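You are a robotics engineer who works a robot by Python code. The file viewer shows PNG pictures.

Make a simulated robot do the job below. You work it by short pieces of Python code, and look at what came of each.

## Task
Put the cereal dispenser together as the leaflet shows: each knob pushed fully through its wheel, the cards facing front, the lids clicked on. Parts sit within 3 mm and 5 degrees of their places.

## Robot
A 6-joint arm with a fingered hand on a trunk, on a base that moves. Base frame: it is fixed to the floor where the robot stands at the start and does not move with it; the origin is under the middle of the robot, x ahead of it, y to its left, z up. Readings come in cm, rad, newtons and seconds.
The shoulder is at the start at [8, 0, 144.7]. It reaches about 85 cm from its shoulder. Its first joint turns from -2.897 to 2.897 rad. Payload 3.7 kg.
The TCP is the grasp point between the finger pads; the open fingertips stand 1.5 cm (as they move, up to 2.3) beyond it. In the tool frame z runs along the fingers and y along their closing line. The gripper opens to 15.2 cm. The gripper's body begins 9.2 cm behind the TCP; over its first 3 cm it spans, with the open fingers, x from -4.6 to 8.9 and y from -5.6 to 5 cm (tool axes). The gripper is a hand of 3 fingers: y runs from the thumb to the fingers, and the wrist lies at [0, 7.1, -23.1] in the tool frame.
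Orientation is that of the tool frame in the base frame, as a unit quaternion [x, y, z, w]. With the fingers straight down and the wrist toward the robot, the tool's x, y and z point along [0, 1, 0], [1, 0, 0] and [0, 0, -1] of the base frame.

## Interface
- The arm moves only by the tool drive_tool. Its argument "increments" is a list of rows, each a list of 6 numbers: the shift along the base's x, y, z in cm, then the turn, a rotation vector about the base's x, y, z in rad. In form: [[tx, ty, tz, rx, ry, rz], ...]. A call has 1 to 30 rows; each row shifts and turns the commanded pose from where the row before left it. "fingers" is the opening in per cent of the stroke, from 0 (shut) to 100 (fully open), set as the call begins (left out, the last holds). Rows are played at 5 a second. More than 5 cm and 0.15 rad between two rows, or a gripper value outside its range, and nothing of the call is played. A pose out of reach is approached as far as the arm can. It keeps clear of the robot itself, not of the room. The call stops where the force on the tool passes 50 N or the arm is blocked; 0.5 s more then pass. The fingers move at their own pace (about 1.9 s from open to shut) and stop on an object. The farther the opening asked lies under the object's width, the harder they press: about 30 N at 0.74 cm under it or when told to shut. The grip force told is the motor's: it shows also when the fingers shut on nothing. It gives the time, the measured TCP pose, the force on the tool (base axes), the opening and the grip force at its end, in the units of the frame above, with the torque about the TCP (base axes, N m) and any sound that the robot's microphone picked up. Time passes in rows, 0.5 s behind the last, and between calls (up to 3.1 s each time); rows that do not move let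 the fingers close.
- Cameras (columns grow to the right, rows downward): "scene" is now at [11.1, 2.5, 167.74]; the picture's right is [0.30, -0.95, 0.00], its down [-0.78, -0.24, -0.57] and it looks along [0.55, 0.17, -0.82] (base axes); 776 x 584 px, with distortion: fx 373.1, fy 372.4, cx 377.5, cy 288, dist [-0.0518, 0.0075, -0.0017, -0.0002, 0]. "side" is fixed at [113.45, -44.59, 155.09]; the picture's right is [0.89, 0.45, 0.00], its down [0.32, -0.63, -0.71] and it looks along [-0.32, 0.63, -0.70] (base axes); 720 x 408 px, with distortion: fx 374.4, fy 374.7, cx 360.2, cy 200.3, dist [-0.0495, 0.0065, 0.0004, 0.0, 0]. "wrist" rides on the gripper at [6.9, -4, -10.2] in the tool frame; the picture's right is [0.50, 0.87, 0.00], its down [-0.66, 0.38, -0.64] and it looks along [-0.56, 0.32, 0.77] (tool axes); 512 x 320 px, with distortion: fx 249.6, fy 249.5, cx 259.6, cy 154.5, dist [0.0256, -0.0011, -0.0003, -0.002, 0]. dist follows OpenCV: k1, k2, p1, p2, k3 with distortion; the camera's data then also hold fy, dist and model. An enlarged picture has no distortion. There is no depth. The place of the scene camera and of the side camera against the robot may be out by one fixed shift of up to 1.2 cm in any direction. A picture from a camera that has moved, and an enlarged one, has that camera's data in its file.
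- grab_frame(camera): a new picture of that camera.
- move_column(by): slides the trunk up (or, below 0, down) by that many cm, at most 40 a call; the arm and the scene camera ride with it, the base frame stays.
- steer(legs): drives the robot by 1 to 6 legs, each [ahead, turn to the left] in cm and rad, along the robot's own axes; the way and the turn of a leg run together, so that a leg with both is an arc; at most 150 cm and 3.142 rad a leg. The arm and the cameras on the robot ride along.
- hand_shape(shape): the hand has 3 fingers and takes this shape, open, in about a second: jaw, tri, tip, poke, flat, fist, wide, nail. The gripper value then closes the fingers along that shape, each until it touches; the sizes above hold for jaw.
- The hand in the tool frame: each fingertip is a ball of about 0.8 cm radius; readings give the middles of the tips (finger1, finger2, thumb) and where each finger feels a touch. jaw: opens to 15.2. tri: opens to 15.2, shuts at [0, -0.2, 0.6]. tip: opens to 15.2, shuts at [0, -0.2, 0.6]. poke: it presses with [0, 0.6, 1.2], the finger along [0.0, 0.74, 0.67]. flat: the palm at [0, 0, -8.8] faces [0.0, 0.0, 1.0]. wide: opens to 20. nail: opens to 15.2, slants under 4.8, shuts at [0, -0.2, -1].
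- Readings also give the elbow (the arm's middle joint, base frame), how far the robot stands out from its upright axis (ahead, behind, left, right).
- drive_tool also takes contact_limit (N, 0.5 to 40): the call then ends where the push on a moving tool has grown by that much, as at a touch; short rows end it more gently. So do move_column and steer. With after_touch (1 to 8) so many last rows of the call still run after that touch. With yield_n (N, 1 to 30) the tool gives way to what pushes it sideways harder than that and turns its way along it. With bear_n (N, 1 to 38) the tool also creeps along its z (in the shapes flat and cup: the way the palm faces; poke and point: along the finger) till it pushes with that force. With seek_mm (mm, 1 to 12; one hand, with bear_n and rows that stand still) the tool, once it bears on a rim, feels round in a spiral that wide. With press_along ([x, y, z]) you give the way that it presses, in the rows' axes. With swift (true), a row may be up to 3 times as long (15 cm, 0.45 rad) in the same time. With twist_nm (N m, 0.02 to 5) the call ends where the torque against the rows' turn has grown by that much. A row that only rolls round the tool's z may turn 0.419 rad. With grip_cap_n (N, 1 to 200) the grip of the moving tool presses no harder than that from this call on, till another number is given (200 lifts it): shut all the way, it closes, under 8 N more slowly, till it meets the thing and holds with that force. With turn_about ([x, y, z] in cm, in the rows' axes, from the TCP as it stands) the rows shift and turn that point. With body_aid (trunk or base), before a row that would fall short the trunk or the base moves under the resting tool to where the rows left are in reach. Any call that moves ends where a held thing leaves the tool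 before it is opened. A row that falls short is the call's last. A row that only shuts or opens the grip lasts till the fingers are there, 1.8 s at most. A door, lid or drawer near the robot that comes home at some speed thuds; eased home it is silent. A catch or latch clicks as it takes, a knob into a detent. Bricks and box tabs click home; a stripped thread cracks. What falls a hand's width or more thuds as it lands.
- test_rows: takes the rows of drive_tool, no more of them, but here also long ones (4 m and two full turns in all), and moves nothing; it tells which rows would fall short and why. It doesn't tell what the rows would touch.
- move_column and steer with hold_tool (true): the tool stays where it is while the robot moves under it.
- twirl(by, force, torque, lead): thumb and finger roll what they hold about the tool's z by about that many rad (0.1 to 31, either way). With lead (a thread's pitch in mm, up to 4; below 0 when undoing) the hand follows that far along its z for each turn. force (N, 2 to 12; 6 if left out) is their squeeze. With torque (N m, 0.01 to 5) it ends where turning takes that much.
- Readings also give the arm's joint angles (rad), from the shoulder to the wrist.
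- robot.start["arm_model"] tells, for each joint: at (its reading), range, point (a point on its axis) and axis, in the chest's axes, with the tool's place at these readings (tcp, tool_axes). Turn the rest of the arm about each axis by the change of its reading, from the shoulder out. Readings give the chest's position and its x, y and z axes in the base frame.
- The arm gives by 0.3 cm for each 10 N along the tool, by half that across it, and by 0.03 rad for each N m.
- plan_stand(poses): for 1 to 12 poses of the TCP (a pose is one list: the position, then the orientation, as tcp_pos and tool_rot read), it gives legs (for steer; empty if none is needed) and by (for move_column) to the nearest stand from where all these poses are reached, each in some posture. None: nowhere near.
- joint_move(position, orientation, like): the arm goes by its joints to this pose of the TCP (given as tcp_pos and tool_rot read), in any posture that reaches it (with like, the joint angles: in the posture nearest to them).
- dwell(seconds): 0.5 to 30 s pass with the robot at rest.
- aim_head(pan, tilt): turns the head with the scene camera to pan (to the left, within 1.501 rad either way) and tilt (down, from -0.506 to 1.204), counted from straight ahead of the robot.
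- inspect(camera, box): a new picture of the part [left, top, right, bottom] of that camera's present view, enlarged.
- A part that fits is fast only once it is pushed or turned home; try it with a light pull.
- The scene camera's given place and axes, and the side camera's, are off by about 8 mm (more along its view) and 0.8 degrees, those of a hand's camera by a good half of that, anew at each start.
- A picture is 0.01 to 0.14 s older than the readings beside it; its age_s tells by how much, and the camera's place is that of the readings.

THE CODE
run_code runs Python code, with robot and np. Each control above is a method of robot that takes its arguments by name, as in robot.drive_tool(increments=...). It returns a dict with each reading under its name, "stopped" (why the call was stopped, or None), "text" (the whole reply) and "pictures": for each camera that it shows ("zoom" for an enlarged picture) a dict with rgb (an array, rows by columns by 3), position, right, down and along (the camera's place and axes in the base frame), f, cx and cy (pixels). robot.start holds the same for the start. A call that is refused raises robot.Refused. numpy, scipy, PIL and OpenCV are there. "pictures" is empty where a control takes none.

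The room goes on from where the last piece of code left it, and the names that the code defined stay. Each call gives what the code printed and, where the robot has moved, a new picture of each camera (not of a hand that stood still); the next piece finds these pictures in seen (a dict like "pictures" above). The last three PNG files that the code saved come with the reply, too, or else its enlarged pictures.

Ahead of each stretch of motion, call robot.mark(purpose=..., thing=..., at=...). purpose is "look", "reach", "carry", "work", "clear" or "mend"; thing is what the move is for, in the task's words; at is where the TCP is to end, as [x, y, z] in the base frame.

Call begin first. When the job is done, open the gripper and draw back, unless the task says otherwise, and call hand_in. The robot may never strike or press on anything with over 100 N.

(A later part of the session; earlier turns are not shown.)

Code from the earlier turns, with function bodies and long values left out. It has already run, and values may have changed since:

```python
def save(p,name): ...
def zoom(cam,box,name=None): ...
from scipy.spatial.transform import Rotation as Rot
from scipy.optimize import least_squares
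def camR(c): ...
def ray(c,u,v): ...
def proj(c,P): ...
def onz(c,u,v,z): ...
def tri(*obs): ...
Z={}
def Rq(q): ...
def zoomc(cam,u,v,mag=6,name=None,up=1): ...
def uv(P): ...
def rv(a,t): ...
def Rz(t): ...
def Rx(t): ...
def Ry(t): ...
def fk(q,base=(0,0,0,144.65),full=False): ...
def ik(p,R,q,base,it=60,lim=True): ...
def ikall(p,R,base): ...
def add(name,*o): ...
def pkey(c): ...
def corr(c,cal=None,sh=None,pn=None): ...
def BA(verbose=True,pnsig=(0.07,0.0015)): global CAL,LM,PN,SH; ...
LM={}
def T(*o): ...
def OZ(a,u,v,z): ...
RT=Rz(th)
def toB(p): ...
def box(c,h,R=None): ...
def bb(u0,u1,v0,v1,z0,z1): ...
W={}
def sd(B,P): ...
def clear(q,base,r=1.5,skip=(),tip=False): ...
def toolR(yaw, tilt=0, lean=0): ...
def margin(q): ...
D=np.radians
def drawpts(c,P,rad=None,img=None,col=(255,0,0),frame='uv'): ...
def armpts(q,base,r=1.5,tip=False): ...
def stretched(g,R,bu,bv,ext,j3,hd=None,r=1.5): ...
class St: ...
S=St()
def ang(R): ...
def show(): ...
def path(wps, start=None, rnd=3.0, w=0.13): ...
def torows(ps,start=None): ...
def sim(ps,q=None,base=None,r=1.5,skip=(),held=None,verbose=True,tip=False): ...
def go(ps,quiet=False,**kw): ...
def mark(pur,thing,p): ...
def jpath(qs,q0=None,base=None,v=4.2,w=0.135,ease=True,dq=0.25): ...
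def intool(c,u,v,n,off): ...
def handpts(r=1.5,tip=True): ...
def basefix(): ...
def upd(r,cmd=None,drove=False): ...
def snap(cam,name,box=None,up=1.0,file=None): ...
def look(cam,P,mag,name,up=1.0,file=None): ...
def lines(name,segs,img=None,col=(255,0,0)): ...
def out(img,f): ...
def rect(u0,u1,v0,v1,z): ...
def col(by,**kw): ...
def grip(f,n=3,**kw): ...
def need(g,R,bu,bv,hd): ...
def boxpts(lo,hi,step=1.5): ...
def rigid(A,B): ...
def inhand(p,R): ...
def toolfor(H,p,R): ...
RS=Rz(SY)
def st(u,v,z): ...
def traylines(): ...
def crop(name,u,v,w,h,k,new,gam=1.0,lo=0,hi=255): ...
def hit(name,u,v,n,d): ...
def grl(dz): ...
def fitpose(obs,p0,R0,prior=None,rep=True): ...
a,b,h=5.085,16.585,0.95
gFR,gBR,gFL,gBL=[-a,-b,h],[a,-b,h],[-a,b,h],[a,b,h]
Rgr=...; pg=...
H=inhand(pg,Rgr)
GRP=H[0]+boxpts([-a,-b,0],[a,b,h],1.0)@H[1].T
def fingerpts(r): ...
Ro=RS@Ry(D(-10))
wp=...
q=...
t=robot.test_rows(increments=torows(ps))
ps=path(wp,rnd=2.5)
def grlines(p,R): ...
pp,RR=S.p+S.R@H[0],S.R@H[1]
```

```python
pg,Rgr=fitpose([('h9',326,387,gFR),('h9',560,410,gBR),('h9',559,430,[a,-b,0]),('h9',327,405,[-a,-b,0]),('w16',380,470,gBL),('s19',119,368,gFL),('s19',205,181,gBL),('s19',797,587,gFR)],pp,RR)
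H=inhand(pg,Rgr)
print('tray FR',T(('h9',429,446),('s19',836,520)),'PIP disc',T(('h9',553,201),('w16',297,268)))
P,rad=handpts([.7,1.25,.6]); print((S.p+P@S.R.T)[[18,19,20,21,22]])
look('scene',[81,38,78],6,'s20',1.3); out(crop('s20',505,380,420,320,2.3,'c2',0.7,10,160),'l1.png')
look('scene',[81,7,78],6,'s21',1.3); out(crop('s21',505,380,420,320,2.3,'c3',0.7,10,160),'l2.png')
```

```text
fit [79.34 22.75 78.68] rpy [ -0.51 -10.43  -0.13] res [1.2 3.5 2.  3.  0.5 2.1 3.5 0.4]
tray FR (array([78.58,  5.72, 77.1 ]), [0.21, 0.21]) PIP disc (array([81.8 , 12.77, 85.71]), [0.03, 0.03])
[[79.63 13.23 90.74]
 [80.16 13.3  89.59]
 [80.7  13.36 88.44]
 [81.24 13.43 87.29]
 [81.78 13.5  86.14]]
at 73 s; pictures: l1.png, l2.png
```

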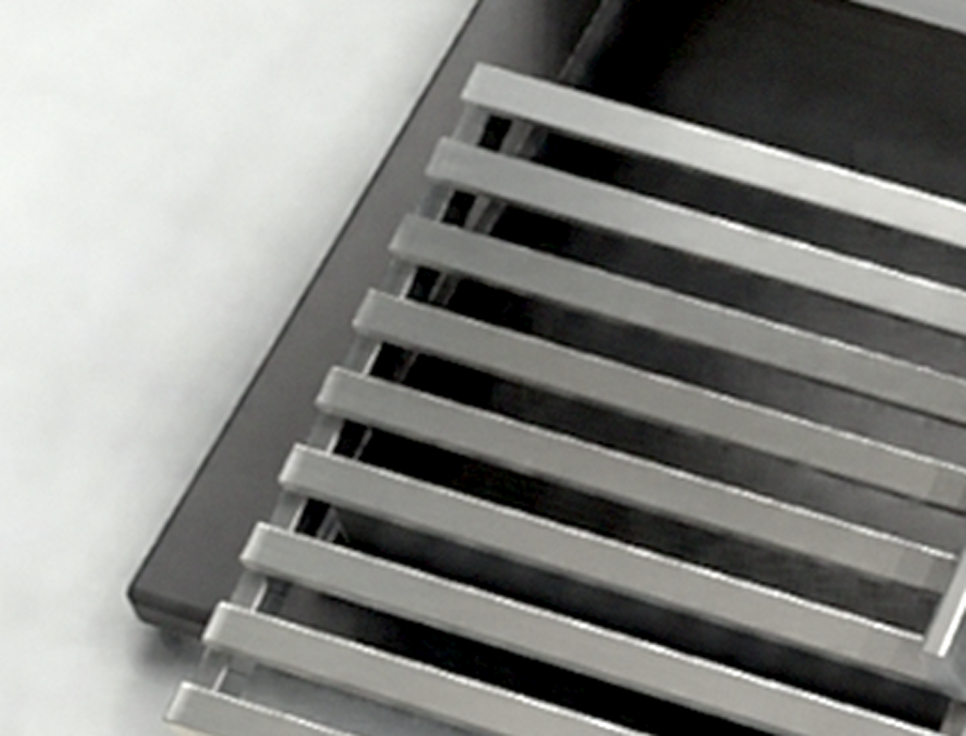

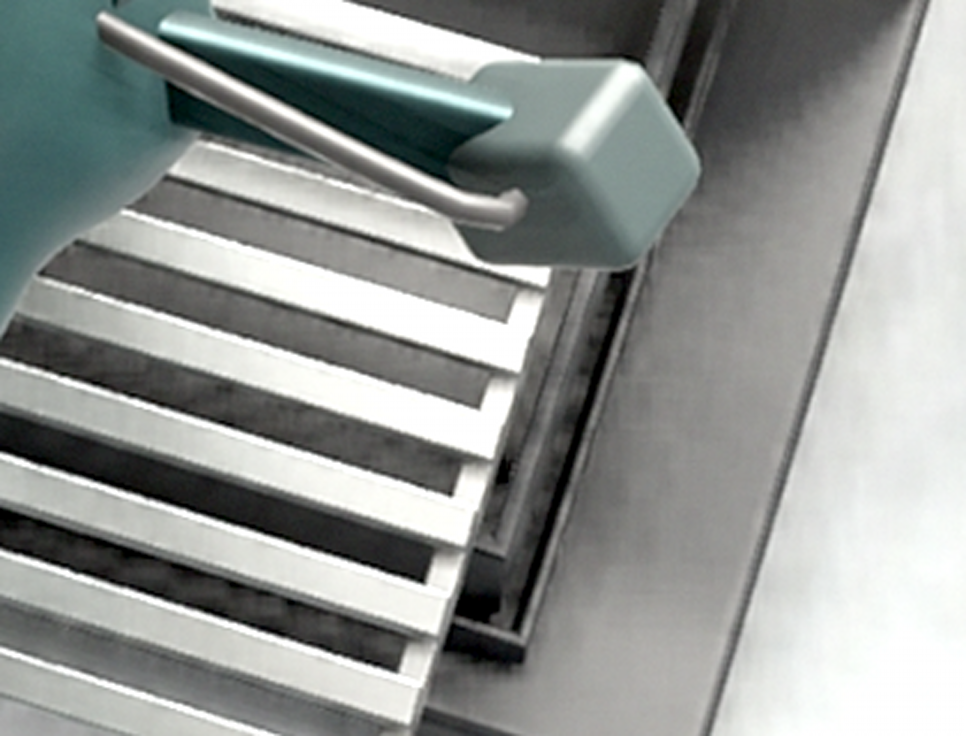

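```python
n=Rgr[:,2]; d=n@(pg+Rgr@[0,0,h])
print('grate R',hit('c3',414,725,n,d),hit('c3',470,543,n,d),hit('c3',545,287,n,d))
print('tray R outer',OZ('c3',503,558,77.08),OZ('c3',697,3,77.08),'inner',OZ('c3',485,543,77.08),OZ('c3',666,3,77.08))
print('grate L',hit('c2',164,718,n,d),hit('c2',316,406,n,d),hit('c2',478,63,n,d))
print('tray L outer',OZ('c2',603,3,77.08),OZ('c2',560,75,77.08))
print('side: grate R',hit('h9',326,387,n,d),hit('h9',560,410,n,d),'tray',OZ('h9',429,446,77.08),OZ('h9',678,503,77.08))
```

```text
grate R [75.31  6.23 79.06] [77.72  6.23 79.5 ] [81.19  6.28 80.14]
tray R outer [78.76  5.96 77.08] [87.63  5.74 77.08] inner [78.89  6.24 77.08] [87.49  6.15 77.08]
grate L [74.27 39.47 78.55] [78.93 39.42 79.41] [84.25 39.44 80.39]
tray L outer [87.62 39.87 77.08] [86.26 39.89 77.08]
side: grate R [74.14  6.22 78.84] [84.2   6.28 80.69] tray [78.69  5.94 77.08] [89.29  6.11 77.08]
at 73 s; pictures: none, as the robot has not moved
```

```python
Ro=Rz(D(-0.25))@Ry(D(-13))
S.cp,S.cR=S.p.copy(),S.R.copy()
off=np.array([79.04,15.95,81.34])-np.array([79.01,16.03,81.35])
wp=[(*toolfor(H,[79.7,22.82,77.9],Ro),0.4),(*toolfor(H,[80.0,22.82,77.55],Ro),0.25),(*toolfor(H,[80.0,22.82,77.3],Ro),0.15)]
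ps=path(wp,rnd=0.1); print(ps[-1][0],clear(sim(ps,verbose=False),S.base,[.7,1.25,.6],('plate','table','tray'),True))
go(ps,contact_limit=3.5)
pp,RR=S.p+S.R@H[0],S.R@H[1]; print(pp)
look('side',[80,12,81],5,'h9',1.4); out(lines('h9',grlines(pp,RR)),'l1.png')
look('scene',[81,38,78],6,'s20',1.3); out(crop('s20',505,380,420,320,2.3,'c2',0.7,10,160),'l2.png')
look('scene',[81,7,78],6,'s21',1.3); out(crop('s21',505,380,420,320,2.3,'c3',0.7,10,160),'l3.png')
```

```text
[79.58 15.99 79.89] (0.79, 'shelf')
stop: stopped in row 7: the force on the tool changed by as much as was asked; the commanded pose now lies on the row's line, as far along as the tool got | p [79.6  15.95 80.1 ] ang [156.85  17.85   8.96] F [-0.48  0.18 -0.2 ] M [-0.13  0.   -0.01] w 0.69 g 30.1 
   q [-0.54  0.09  1.62 -0.71 -1.05 -1.9 ] base [ 30.48  -2.36   0.03 133.71] cmd [79.6  15.95 80.1 ]
   fingertips: [[0.51, 0.39, 0.46], [-1.0, 0.55, 0.69], [0.07, -0.52, 0.21]] | touch: [-, [-0.63, 0.45, 0.6], -] | joints allow a turn about the tool's z of: [1.745, -0.698] | stopped in row 7: the force on the tool changed by as much as was asked; the commanded pose now lies on the row's line, as far along as the tool got
[80.01 22.79 77.54]
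at 75 s; pictures: scene, wrist, side, l1.png, l2.png, l3.png
```

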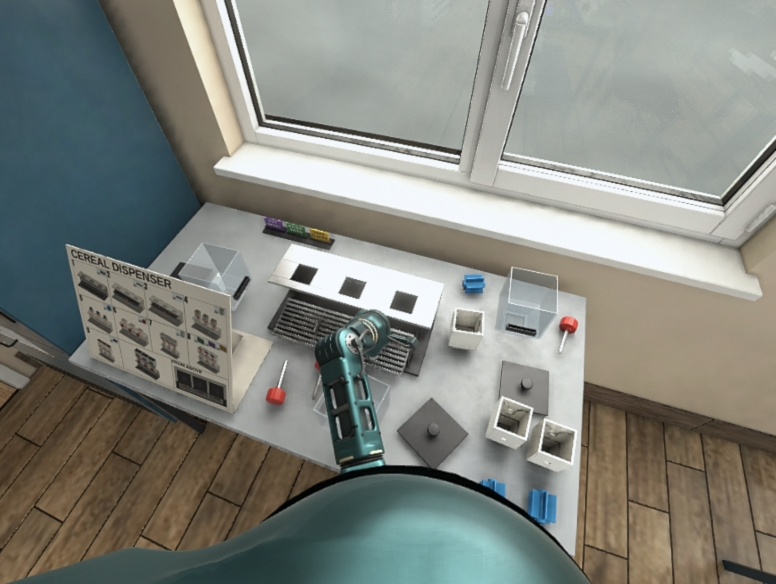

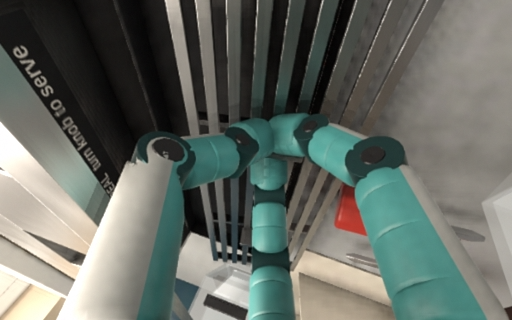

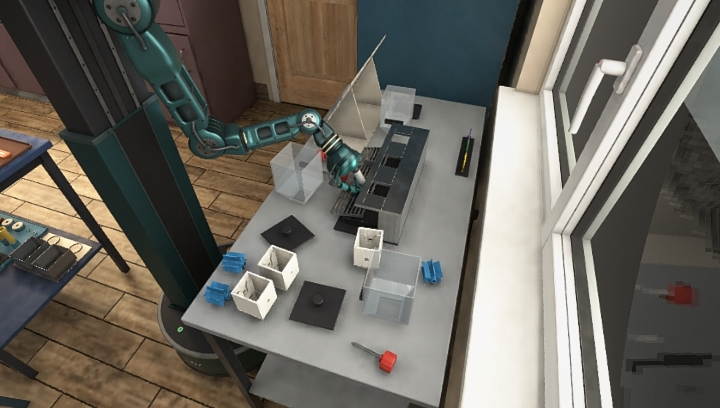

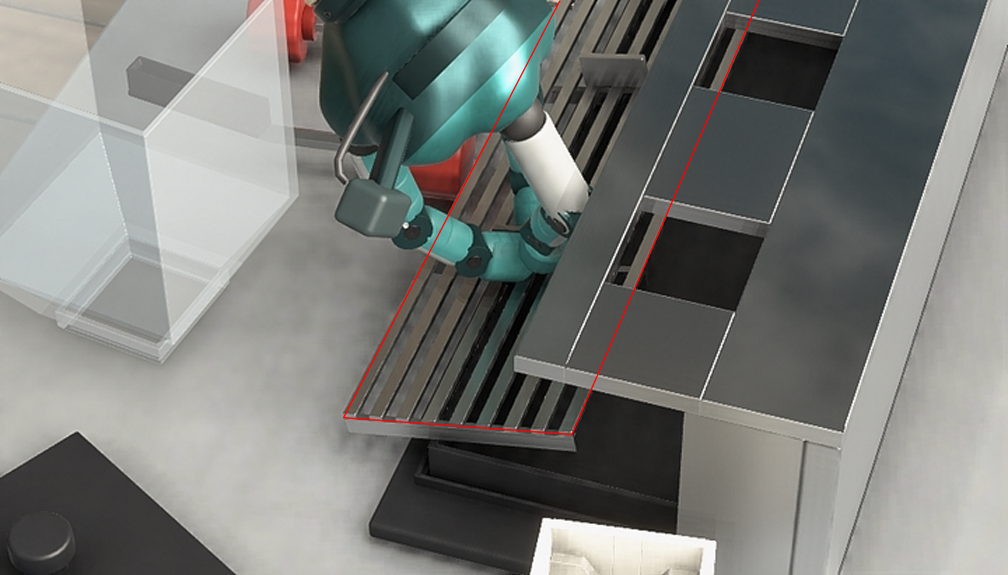

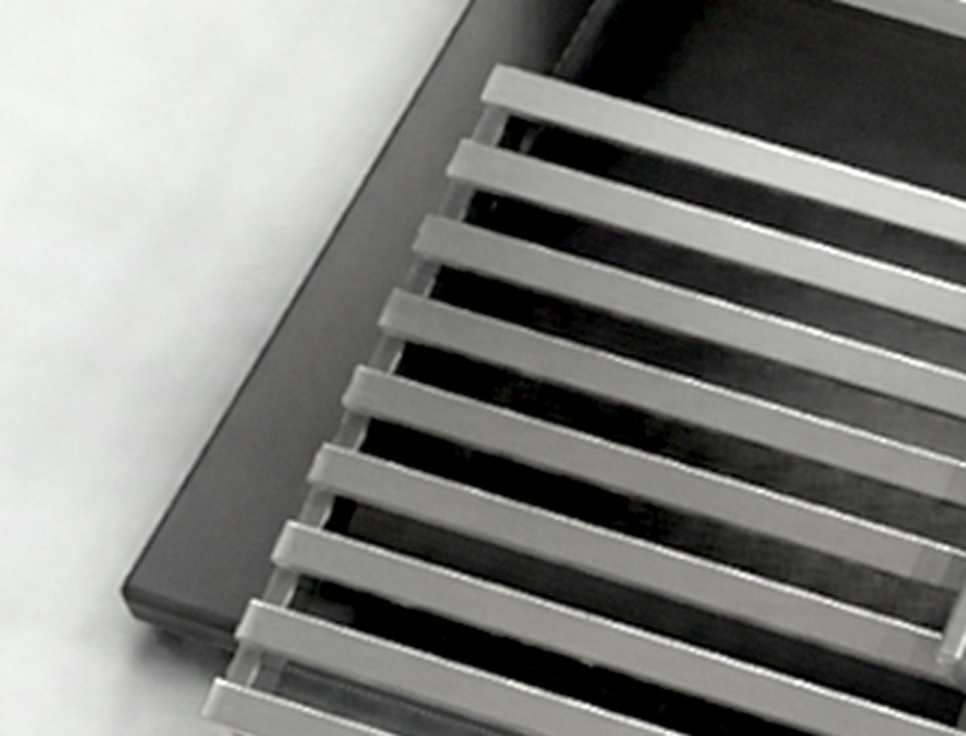

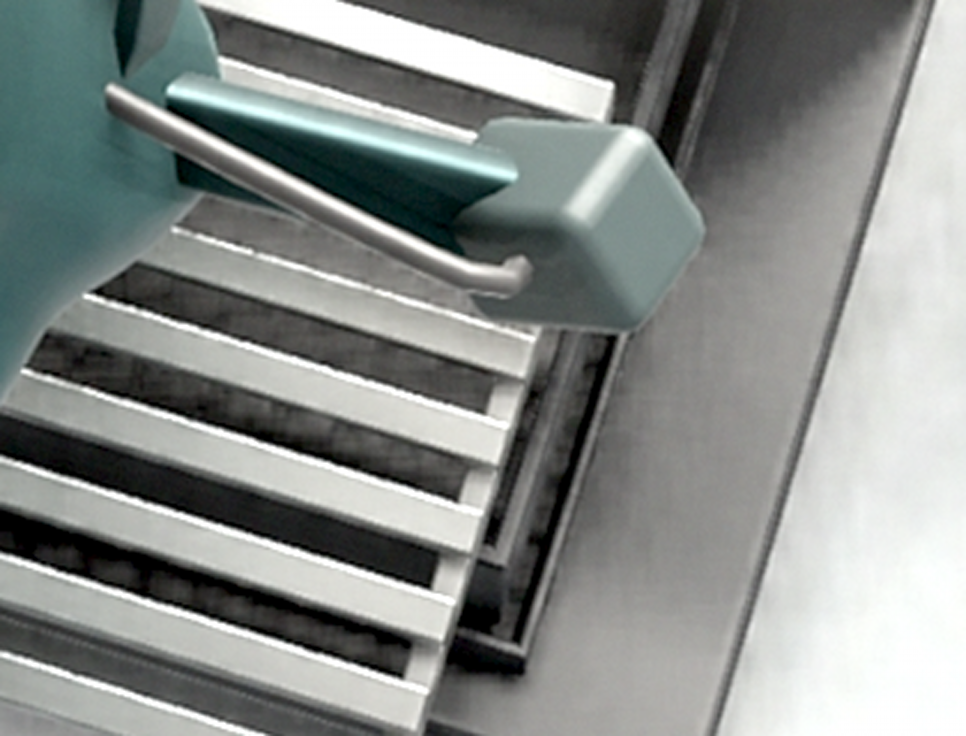

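```python
n=RR[:,2]; d=n@(pp+RR@[0,0,h])
print('grate R',hit('c3',418,731,n,d),hit('c3',473,555,n,d),hit('c3',612,83,n,d))
print('tray R outer',OZ('c3',503,569,77.08),OZ('c3',701,3,77.08))
print('grate L',hit('c2',202,712,n,d),hit('c2',342,404,n,d),hit('c2',498,65,n,d))
print('tray L outer',OZ('c2',597,3,77.08),OZ('c2',552,75,77.08))
```

```text
grate R [76.03  6.32 77.54] [78.34  6.3  78.08] [84.74  6.35 79.57]
tray R outer [78.73  5.96 77.08] [87.69  5.74 77.08]
grate L [74.97 39.5  77.39] [79.53 39.47 78.46] [84.77 39.42 79.67]
tray L outer [87.67 39.85 77.08] [86.28 39.9  77.08]
at 75 s; pictures: none, as the robot has not moved
```

```python
grip(12,2)
look('side',[80,12,81],5,'h9',1.4,'l1.png')
look('scene',[81,38,78],6,'s20',1.3); out(crop('s20',505,380,420,320,2.3,'c2',0.7,10,160),'l2.png')
look('scene',[81,7,78],6,'s21',1.3); out(crop('s21',505,380,420,320,2.3,'c3',0.7,10,160),'l3.png')
```

```text
stop: None | p [79.61 16.03 80.3 ] ang [156.89  17.89   9.11] F [-0.56  0.29  3.6 ] M [-0.02  0.04 -0.01] w 1.78 g 0.0 
   q [-0.54  0.09  1.62 -0.71 -1.05 -1.9 ] base [ 30.48  -2.37   0.03 133.71] cmd [79.6  15.95 80.1 ]
   mean force: [0.33, 0.45, 1.13] | fingertips: [[1.46, 0.85, 0.48], [-1.61, 0.85, 0.72], [0.0, -1.81, 0.66]] | touch: [[1.16, 1.21, 1.45], -, -] | joints allow a turn about the tool's z of: [1.745, -0.698]
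at 76 s; pictures: scene, wrist, side, l1.png, l2.png, l3.png
```

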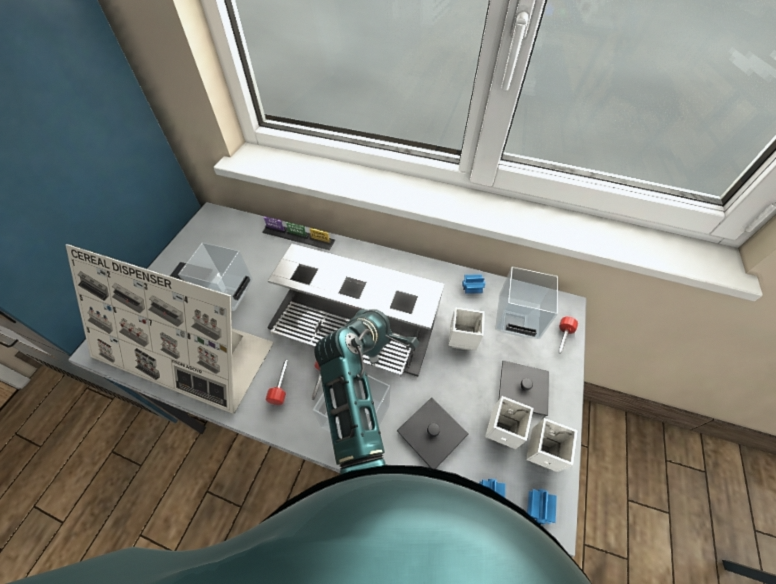

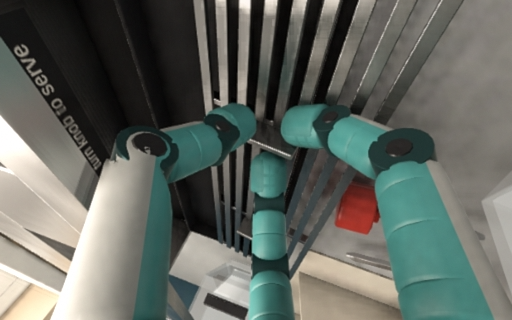

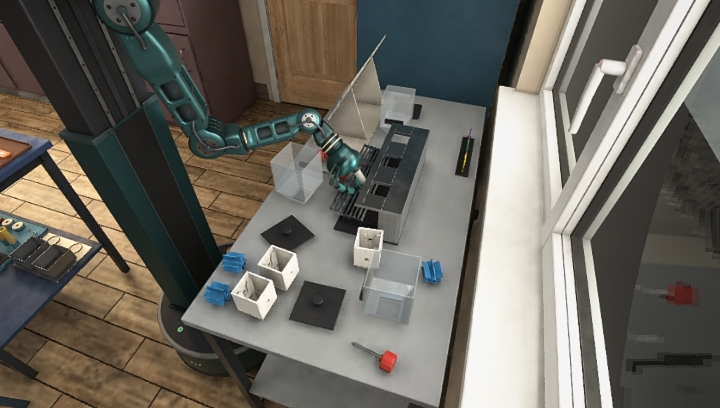

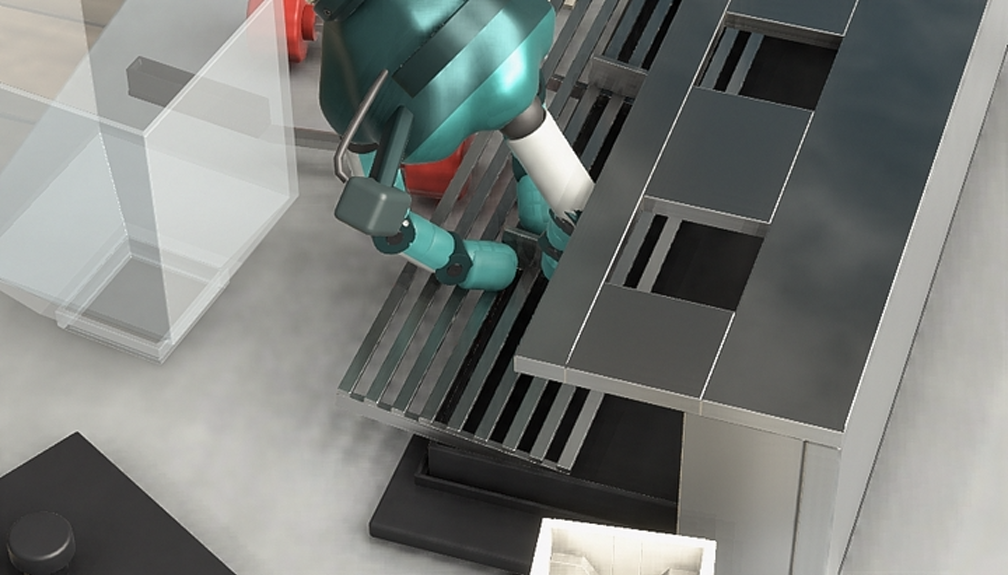

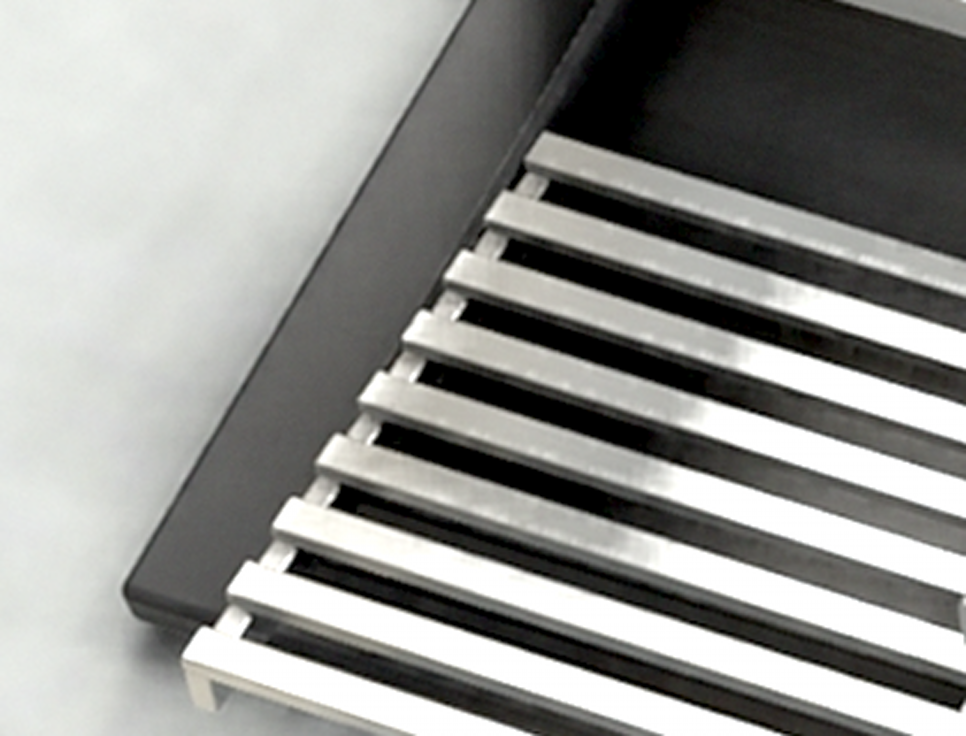

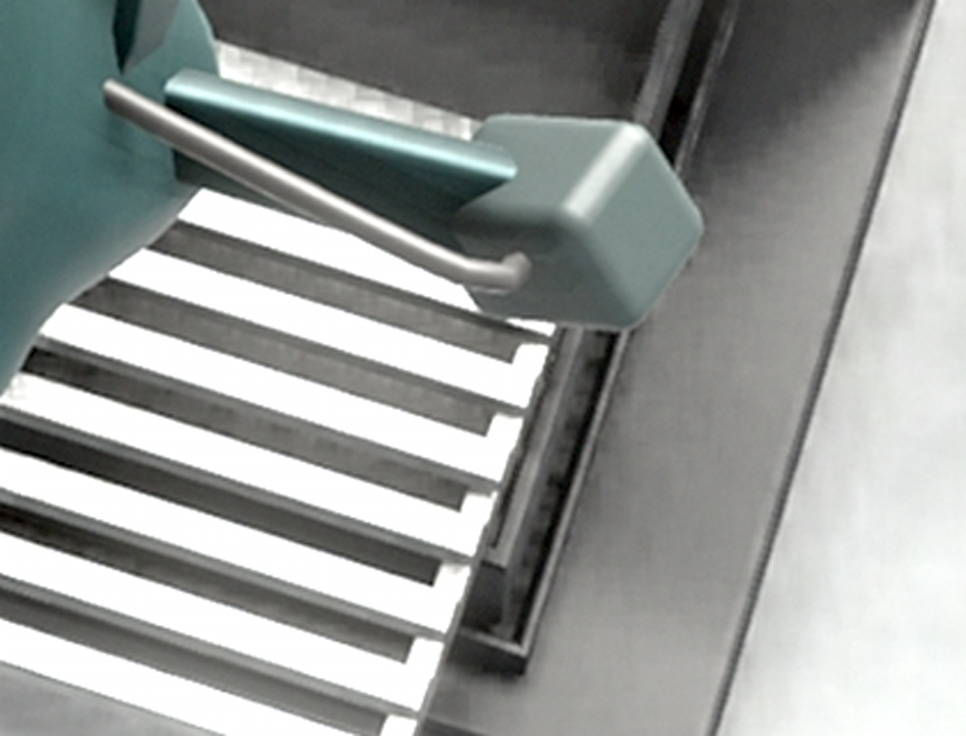

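```python
pg,Rgr=fitpose([('h9',338,392,gFR),('h9',570,471,gBR),('c2',181,657,gFL),('c2',543,130,gBL),('c2',193,703,[-a,b,0])],[80,22.8,77],Ry(D(12)))
for m in (gFR,gFL,[a,-b,0],[a,b,0],[-a,0,0],[-a,0,h]): print(pg+Rgr@m)
for o in ((180,10,0),(180,20,0),(150,20,0),(120,15,0),(120,25,0),(160,25,0)):
    R=toolR(*D(o))
    for p in ([73.0,22.8,79.4],[77.9,22.8,78.7]):
        q,ok=ik(np.array(p),R,S.q,S.base); print(o,p,ok,q,clear(q,S.base,.8,('plate','table','tray'),True),clear(q,S.base,.8,('plate','table','tray','K2'),True))
```

```text
fit [79.72 22.79 77.22] rpy [ 0.44  7.34 -0.53] res [0.5 0.3 2.  0.4 3.1]
[74.63  6.25 78.69]
[74.97 39.41 78.94]
[84.59  6.16 76.44]
[84.93 39.33 76.7 ]
[74.68 22.84 77.87]
[74.8  22.83 78.81]
(180, 10, 0) [73.0, 22.8, 79.4] True [-0.79  0.13  1.59 -0.66 -1.14 -2.23] (-0.27, 'K2') (1.0, 'binA')
(180, 10, 0) [77.9, 22.8, 78.7] True [-0.69  0.24  1.42 -0.63 -1.03 -2.27] (1.62, 'shelf') (1.62, 'shelf')
(180, 20, 0) [73.0, 22.8, 79.4] True [-0.87  0.06  1.6  -0.89 -1.05 -2.03] (-0.32, 'K2') (0.69, 'binA')
(180, 20, 0) [77.9, 22.8, 78.7] True [-0.76  0.16  1.44 -0.87 -0.93 -2.07] (1.47, 'K2') (2.32, 'shelf')
(150, 20, 0) [73.0, 22.8, 79.4] True [-0.91  0.16  1.48 -0.99 -1.4  -1.56] (-0.83, 'binA') (-0.83, 'binA')
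(150, 20, 0) [77.9, 22.8, 78.7] True [-0.81  0.26  1.31 -0.98 -1.28 -1.56] (0.85, 'K2') (2.9, 'shelf')
(120, 15, 0) [73.0, 22.8, 79.4] True [-0.86  0.31  1.34 -0.86 -1.73 -1.23] (-3.08, 'binA') (-3.08, 'binA')
(120, 15, 0) [77.9, 22.8, 78.7] True [-0.78  0.42  1.14 -0.85 -1.61 -1.22] (0.41, 'K2') (0.67, 'binA')
(120, 25, 0) [73.0, 22.8, 79.4] True [-0.94  0.24  1.36 -0.98 -1.7  -1.07] (-4.24, 'binA') (-4.24, 'binA')
(120, 25, 0) [77.9, 22.8, 78.7] True [-0.84  0.35  1.18 -0.98 -1.57 -1.06] (-0.86, 'binA') (-0.86, 'binA')
(160, 25, 0) [73.0, 22.8, 79.4] True [-0.94  0.1   1.5  -1.08 -1.27 -1.6 ] (-0.39, 'binA') (-0.39, 'binA')
(160, 25, 0) [77.9, 22.8, 78.7] True [-0.83  0.2   1.35 -1.08 -1.14 -1.6 ] (1.16, 'K2') (2.25, 'binA')
at 76 s; pictures: none, as the robot has not moved
```

```python
Rp=toolR(D(180),D(12))
S.cp,S.cR=S.p.copy(),S.R.copy()
mark('reach','grate',[72.9,22.6,80.2])
ps=path([([78.1,16.0,81.3],S.cR,0.9),([75.3,16.3,82.8],S.cR,1.5)],rnd=1); sim(ps,r=1.7,tip=True,skip=('tray','plate'))
go(ps,quiet=True)
ps=path([([74.0,20.5,82.6],toolR(D(172),D(14),D(3)),2),([72.7,22.6,81.0],Rp,1.2)],rnd=1.5); sim(ps,r=1.0,tip=True,skip=('tray','plate'))
go(ps,fingers=1)
look('side',[80,14,79],5,'h9',1.4,'l1.png')
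look('scene',[81,38,78],6,'s20',1.3); out(crop('s20',505,380,460,400,2,'c2',0.7,10,160),'l2.png')
snap('wrist','w16',None,up=1.8,file='l3.png')
```

```text
rows 6 bad [] jump 0.05 margin 0.73 clear (0.21, 'shelf', 0) held  q [-0.63 -0.    1.83 -0.72 -1.19 -1.91]
rows 6 bad [] jump 0.09 margin 0.75 clear (0.04, 'binA', 2) held  q [-0.81  0.11  1.67 -0.69 -1.17 -2.24]
stop: None | p [72.68 22.56 80.78] ang [179.87  12.22  -0.31] F [-0.47 -0.43  0.  ] M [0.01 0.02 0.02] w 0.0 g 29.9 
   q [-0.81  0.11  1.66 -0.7  -1.17 -2.23] base [ 30.48  -2.37   0.03 133.71] cmd [72.7 22.6 81. ]
   fingertips: [[0.53, 0.3, 0.61], [-0.51, 0.24, 0.62], [-0.04, -0.54, 0.59]] | joints allow a turn about the tool's z of: [1.396, -0.524]
at 80 s; pictures: scene, wrist, side, l1.png, l2.png, l3.png
```

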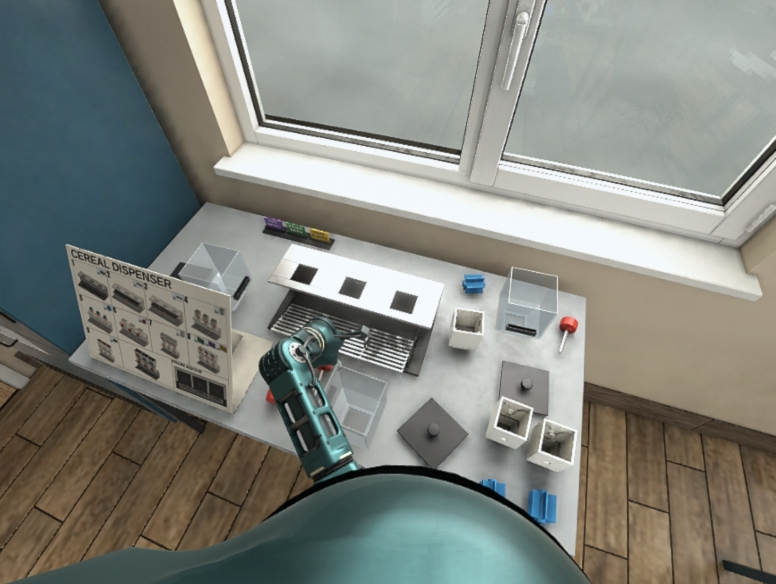

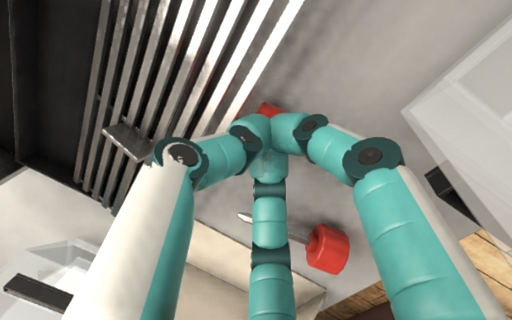

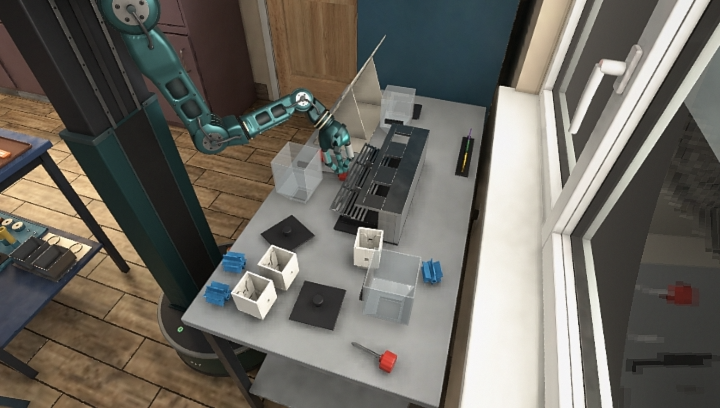

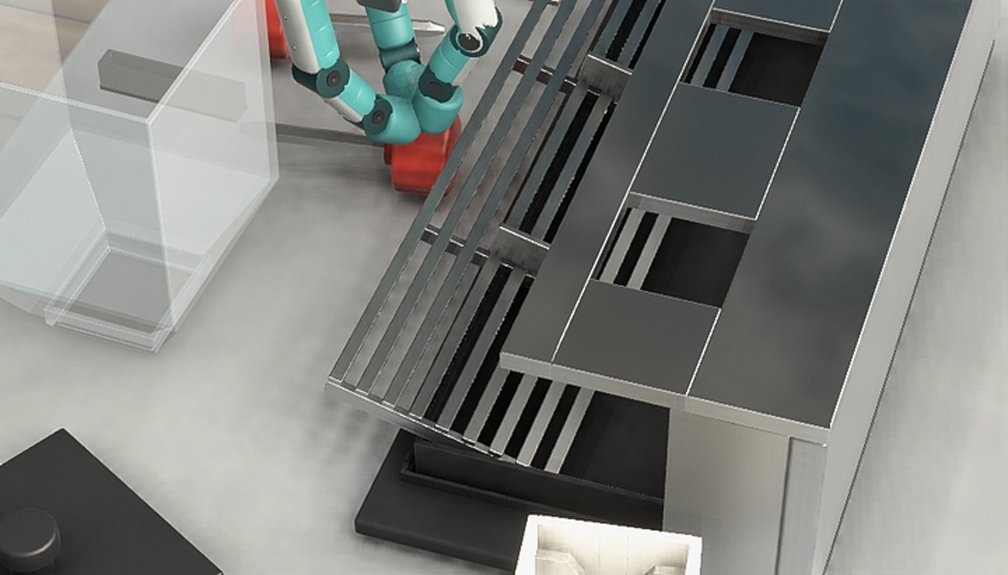

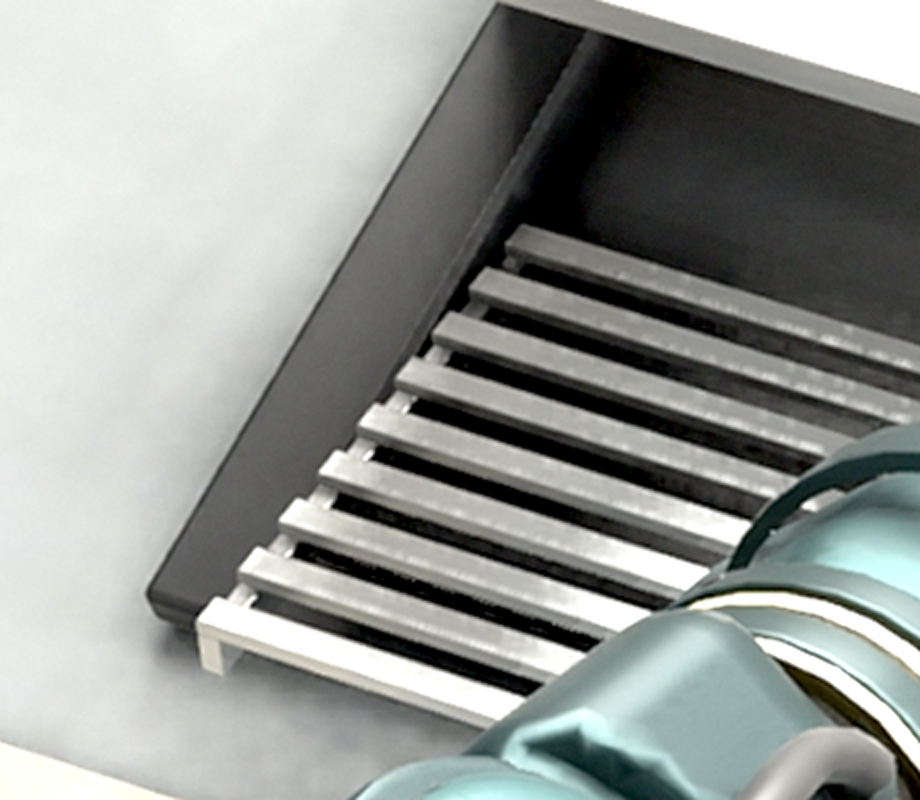

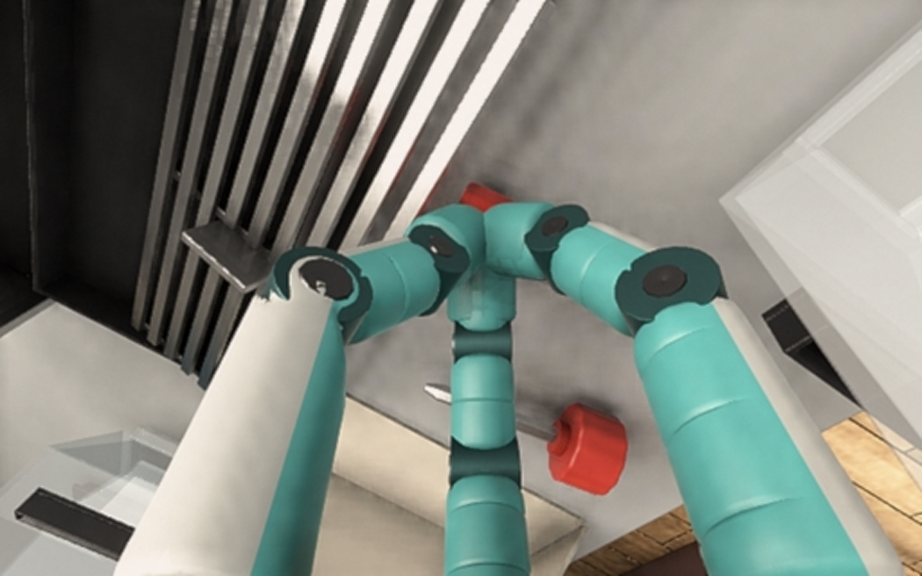

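```python
pg,Rgr=fitpose([('h9',328,378,gFR),('c2',196,621,gFL),('c2',521,225,gBL),('c2',204,668,[-a,b,0]),('w16',131,328,gBL)],[80,22.8,77],Ry(D(15)),prior=[1,.1,1,.01,1,.02])
for m in (gFR,gFL,[a,-b,0],[a,b,0],[-a,0,0],[-a,0,h]): print(pg+Rgr@m)
look('side',[63,13,84],5,'d5',1.3,'l1.png')
look('scene',[63,13,86],5,'s22',1.2,'l2.png')
```

```text
fit [79.68 22.76 77.21] rpy [ 0.2  15.76 -0.41] res [0.3 2.6 0.5 2.5 1.8]
[74.91  6.2  79.44]
[75.18 39.37 79.56]
[84.44  6.14 75.77]
[84.71 39.3  75.88]
[74.79 22.79 78.59]
[75.05 22.78 79.5 ]
at 80 s; pictures: l1.png, l2.png
```

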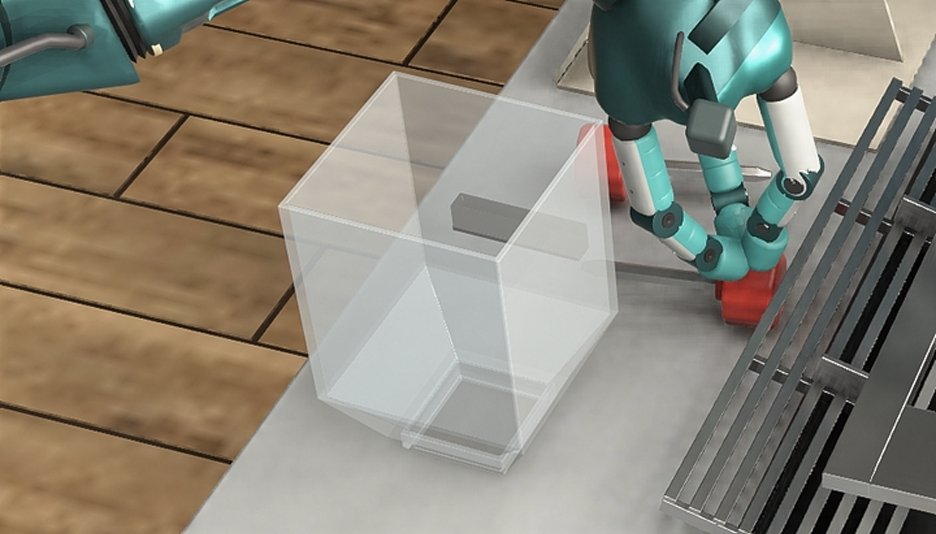

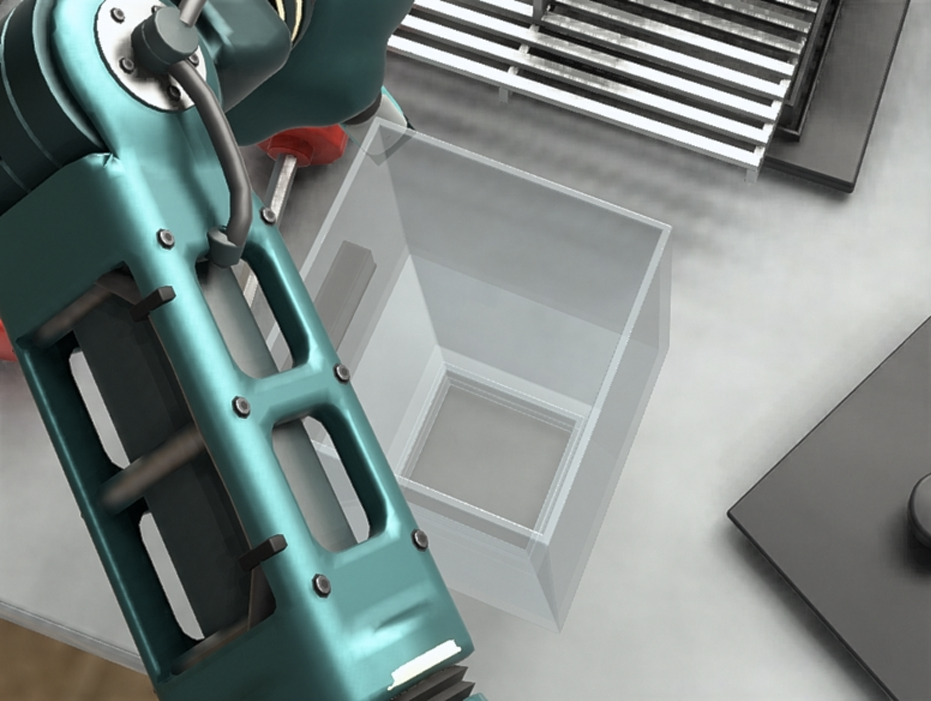

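```python
cs=[OZ('d5',394,72,90.08),T(('d5',604,120),('s22',376,117))[0],T(('d5',498,260),('s22',672,226))[0],T(('d5',279,207),('s22',546,543))[0]]
print(np.array(cs)); print([uv(LM['binA_'+k]) for k in 'abcd'])
c=np.mean(cs,axis=0); e=(cs[1]-cs[0]+cs[2]-cs[3])/2; yA=np.arctan2(e[1],e[0]); print(c,np.degrees(yA))
W['binA']=box([c[0],c[1],82.05],[5.25,5.25,8.05],Rz(yA))
def simok(ps,minc=0.8,**kw):
    q=S.q.copy(); base=kw.pop('base',S.base); worst=(99,''); ok_=True
    for p,R in ps:
        q,ok=ik(p,R,q,base); ok_&=ok; c=clear(q,base,kw.get('r',1.5),kw.get('skip',()),kw.get('tip',True))
        if c[0]<worst[0]: worst=c
    t=robot.test_rows(increments=torows(ps[:30]))['text'].split('\n')[0]
    print('sim rows',len(ps),'ik',ok_,'clear',worst,'q',q,'|',t); return ok_ and worst[0]>=minc and 'every row' in t
S.cp,S.cR=S.p.copy(),S.R.copy()
ps=path([([73.2,22.8,79.9],Rp,0.6),([74.3,22.8,79.5],Rp,0.4),([76.2,22.8,78.9],Rp,0.35),([77.2,22.8,78.75],Rp,0.3)],rnd=0.3)
simok(ps,r=0.6,skip=('tray','plate')); 
for p,R in ps: print(p,clear(ik(p,R,S.q,S.base)[0],S.base,.6,('tray','plate'),True))
```

```text
[[57.55 18.34 90.08]
 [68.05 18.02 90.03]
 [67.55  7.46 90.17]
 [57.08  7.95 90.01]]
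[array([58.27, 18.59, 90.09]), array([68.6 , 17.14, 90.09]), array([67.08,  6.74, 90.1 ]), array([56.78,  8.22, 90.1 ])]
[62.56 12.94 90.07] -2.2134322326783353
sim rows 15 ik True clear (-0.18, 'K2') q [-0.72  0.21  1.45 -0.68 -1.02 -2.23] | every row is in reach
[72.83 22.63 80.53] (0.37, 'binA')
[73.12 22.76 80.05] (0.38, 'K2')
[73.47 22.8  79.8 ] (0.14, 'K2')
[73.83 22.8  79.67] (0.01, 'K2')
[74.2  22.8  79.54] (-0.13, 'K2')
[74.54 22.8  79.42] (-0.18, 'K2')
[74.87 22.8  79.32] (-0.1, 'K2')
[75.2  22.8  79.22] (0.08, 'K2')
[75.52 22.8  79.11] (0.33, 'K2')
[75.85 22.8  79.01] (0.61, 'K2')
[76.18 22.8  78.92] (0.69, 'K2')
[76.47 22.8  78.86] (0.78, 'K2')
[76.76 22.8  78.82] (0.92, 'K2')
[77.05 22.8  78.77] (1.1, 'K2')
[77.2  22.8  78.75] (1.19, 'K2')
at 80 s; pictures: scene, wrist, side
```

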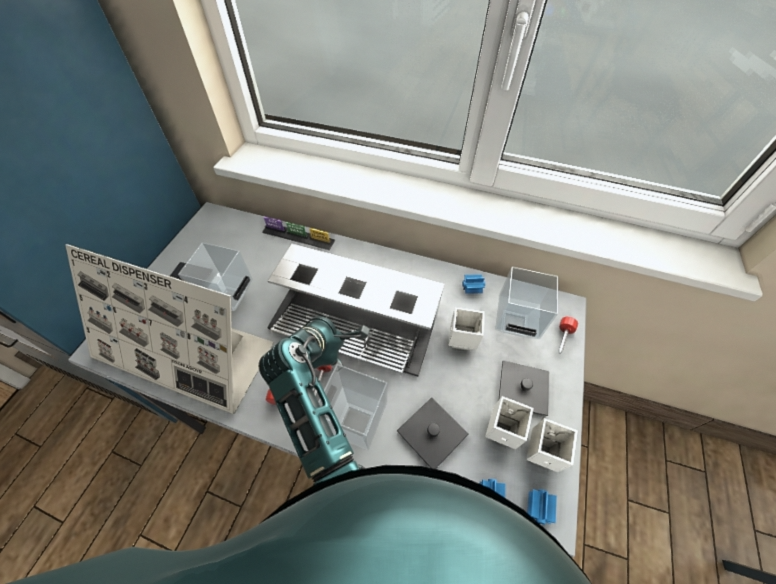

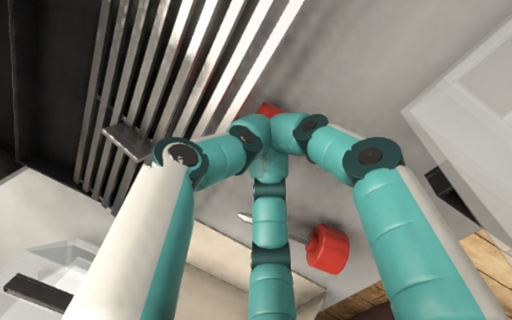

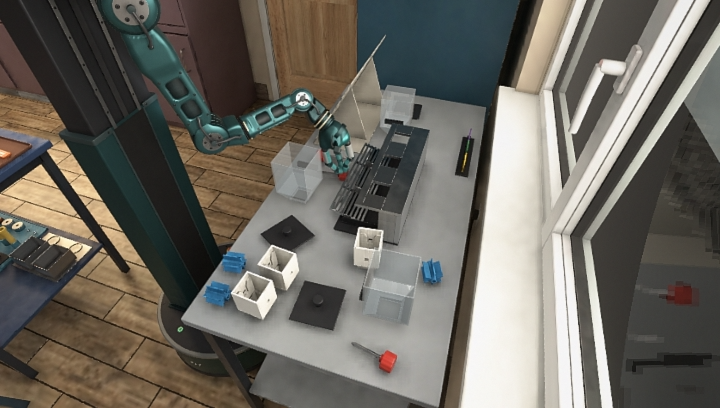

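```python
_sd=sd
def sd(B,P):
    if len(B)==4:
        c,ax,r_,hl=B; d=P-c; t=d@ax; e=np.c_[np.linalg.norm(d-np.outer(t,ax),axis=1)-r_,np.abs(t)-hl]
        return np.linalg.norm(np.maximum(e,0),axis=1)+np.minimum(e.max(axis=1),0)
    return _sd(B,P)
W['K2']=(np.array([72.57,24.64,76.0]),Rz(D(7.7))[:,0],2.05,1.35); W['K1']=(np.array([61.62,31.8,76.0]),Rz(D(11.2))[:,0],2.05,1.35)
ps=path([([73.2,22.1,79.85],Rp,0.6),([74.3,22.1,79.3],Rp,0.4),([75.8,22.3,78.85],Rp,0.35),([77.1,22.5,78.7],Rp,0.3)],rnd=0.3)
ok=simok(ps,0.25,r=0.6,skip=('tray','plate'))
if ok:
    mark('work','grate',[77.6,22.5,78.7]); go(ps,contact_limit=6)
    look('side',[80,14,79],5,'h9',1.4,'l1.png')
    look('scene',[81,38,78],6,'s20',1.3); out(crop('s20',505,380,460,400,2,'c2',0.7,10,160),'l2.png')
    snap('wrist','w16',None,up=1.8,file='l3.png')
```

```text
sim rows 15 ik True clear (-0.03, 'binA') q [-0.72  0.2   1.46 -0.67 -1.02 -2.23] | every row is in reach
at 80 s; pictures: scene, wrist, side
```

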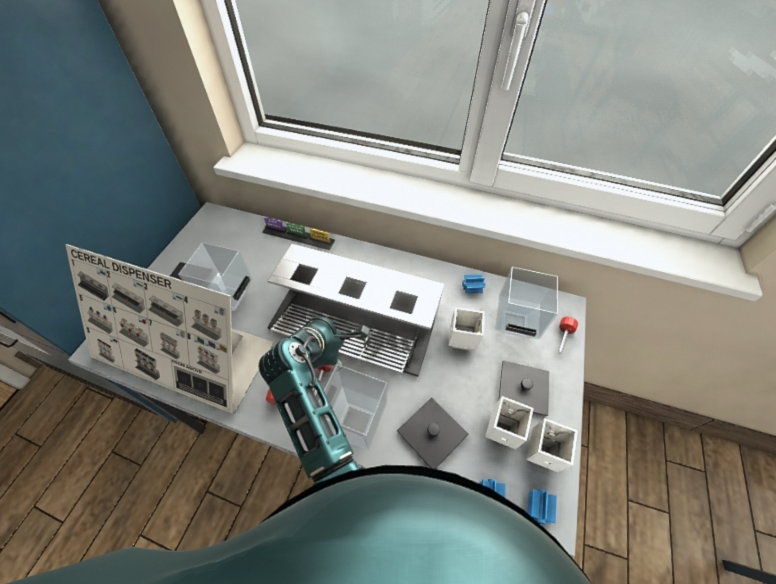

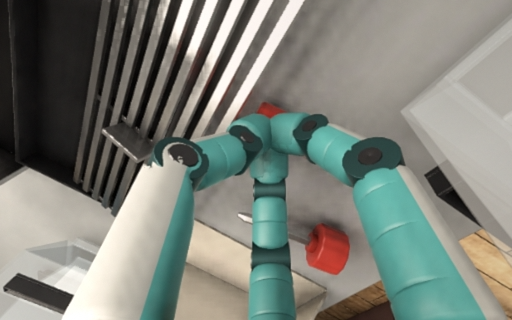

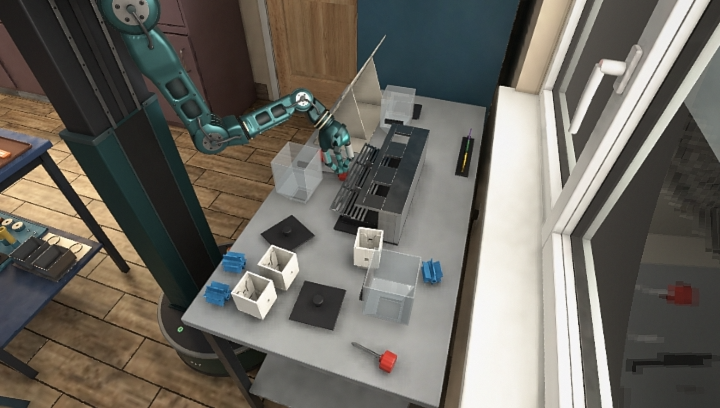

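```python
Rp=toolR(D(180),D(11),D(-6))
ps=path([([73.2,22.15,79.9],Rp,0.4),([74.3,22.1,79.3],Rp,0.4),([75.8,22.3,78.85],Rp,0.35),([77.1,22.5,78.7],Rp,0.3)],rnd=0.3,w=0.06)
ok=simok(ps,0.25,r=0.6,skip=('tray','plate'))
if ok:
    mark('work','grate',[77.6,22.5,78.7]); go(ps,contact_limit=6)
    look('side',[80,14,79],5,'h9',1.4,'l1.png')
    look('scene',[81,38,78],6,'s20',1.3); out(crop('s20',505,380,460,400,2,'c2',0.7,10,160),'l2.png')
    snap('wrist','w16',None,up=1.8,file='l3.png')
```

```text
sim rows 16 ik True clear (0.29, 'K2') q [-0.75  0.25  1.39 -0.73 -1.09 -2.25] | every row is in reach
stop: None | p [77.06 22.5  78.64] ang [179.88  10.72  -5.75] F [-0.11 -0.08  0.1 ] M [ 0.01 -0.03  0.  ] w 0.0 g 30.0 
   q [-0.75  0.25  1.39 -0.73 -1.09 -2.25] base [ 30.48  -2.36   0.03 133.72] cmd [77.1 22.5 78.7]
   fingertips: [[0.53, 0.3, 0.61], [-0.51, 0.24, 0.62], [-0.04, -0.54, 0.59]] | joints allow a turn about the tool's z of: [5.411, -0.524]
at 84 s; pictures: scene, wrist, side, l1.png, l2.png, l3.png
```

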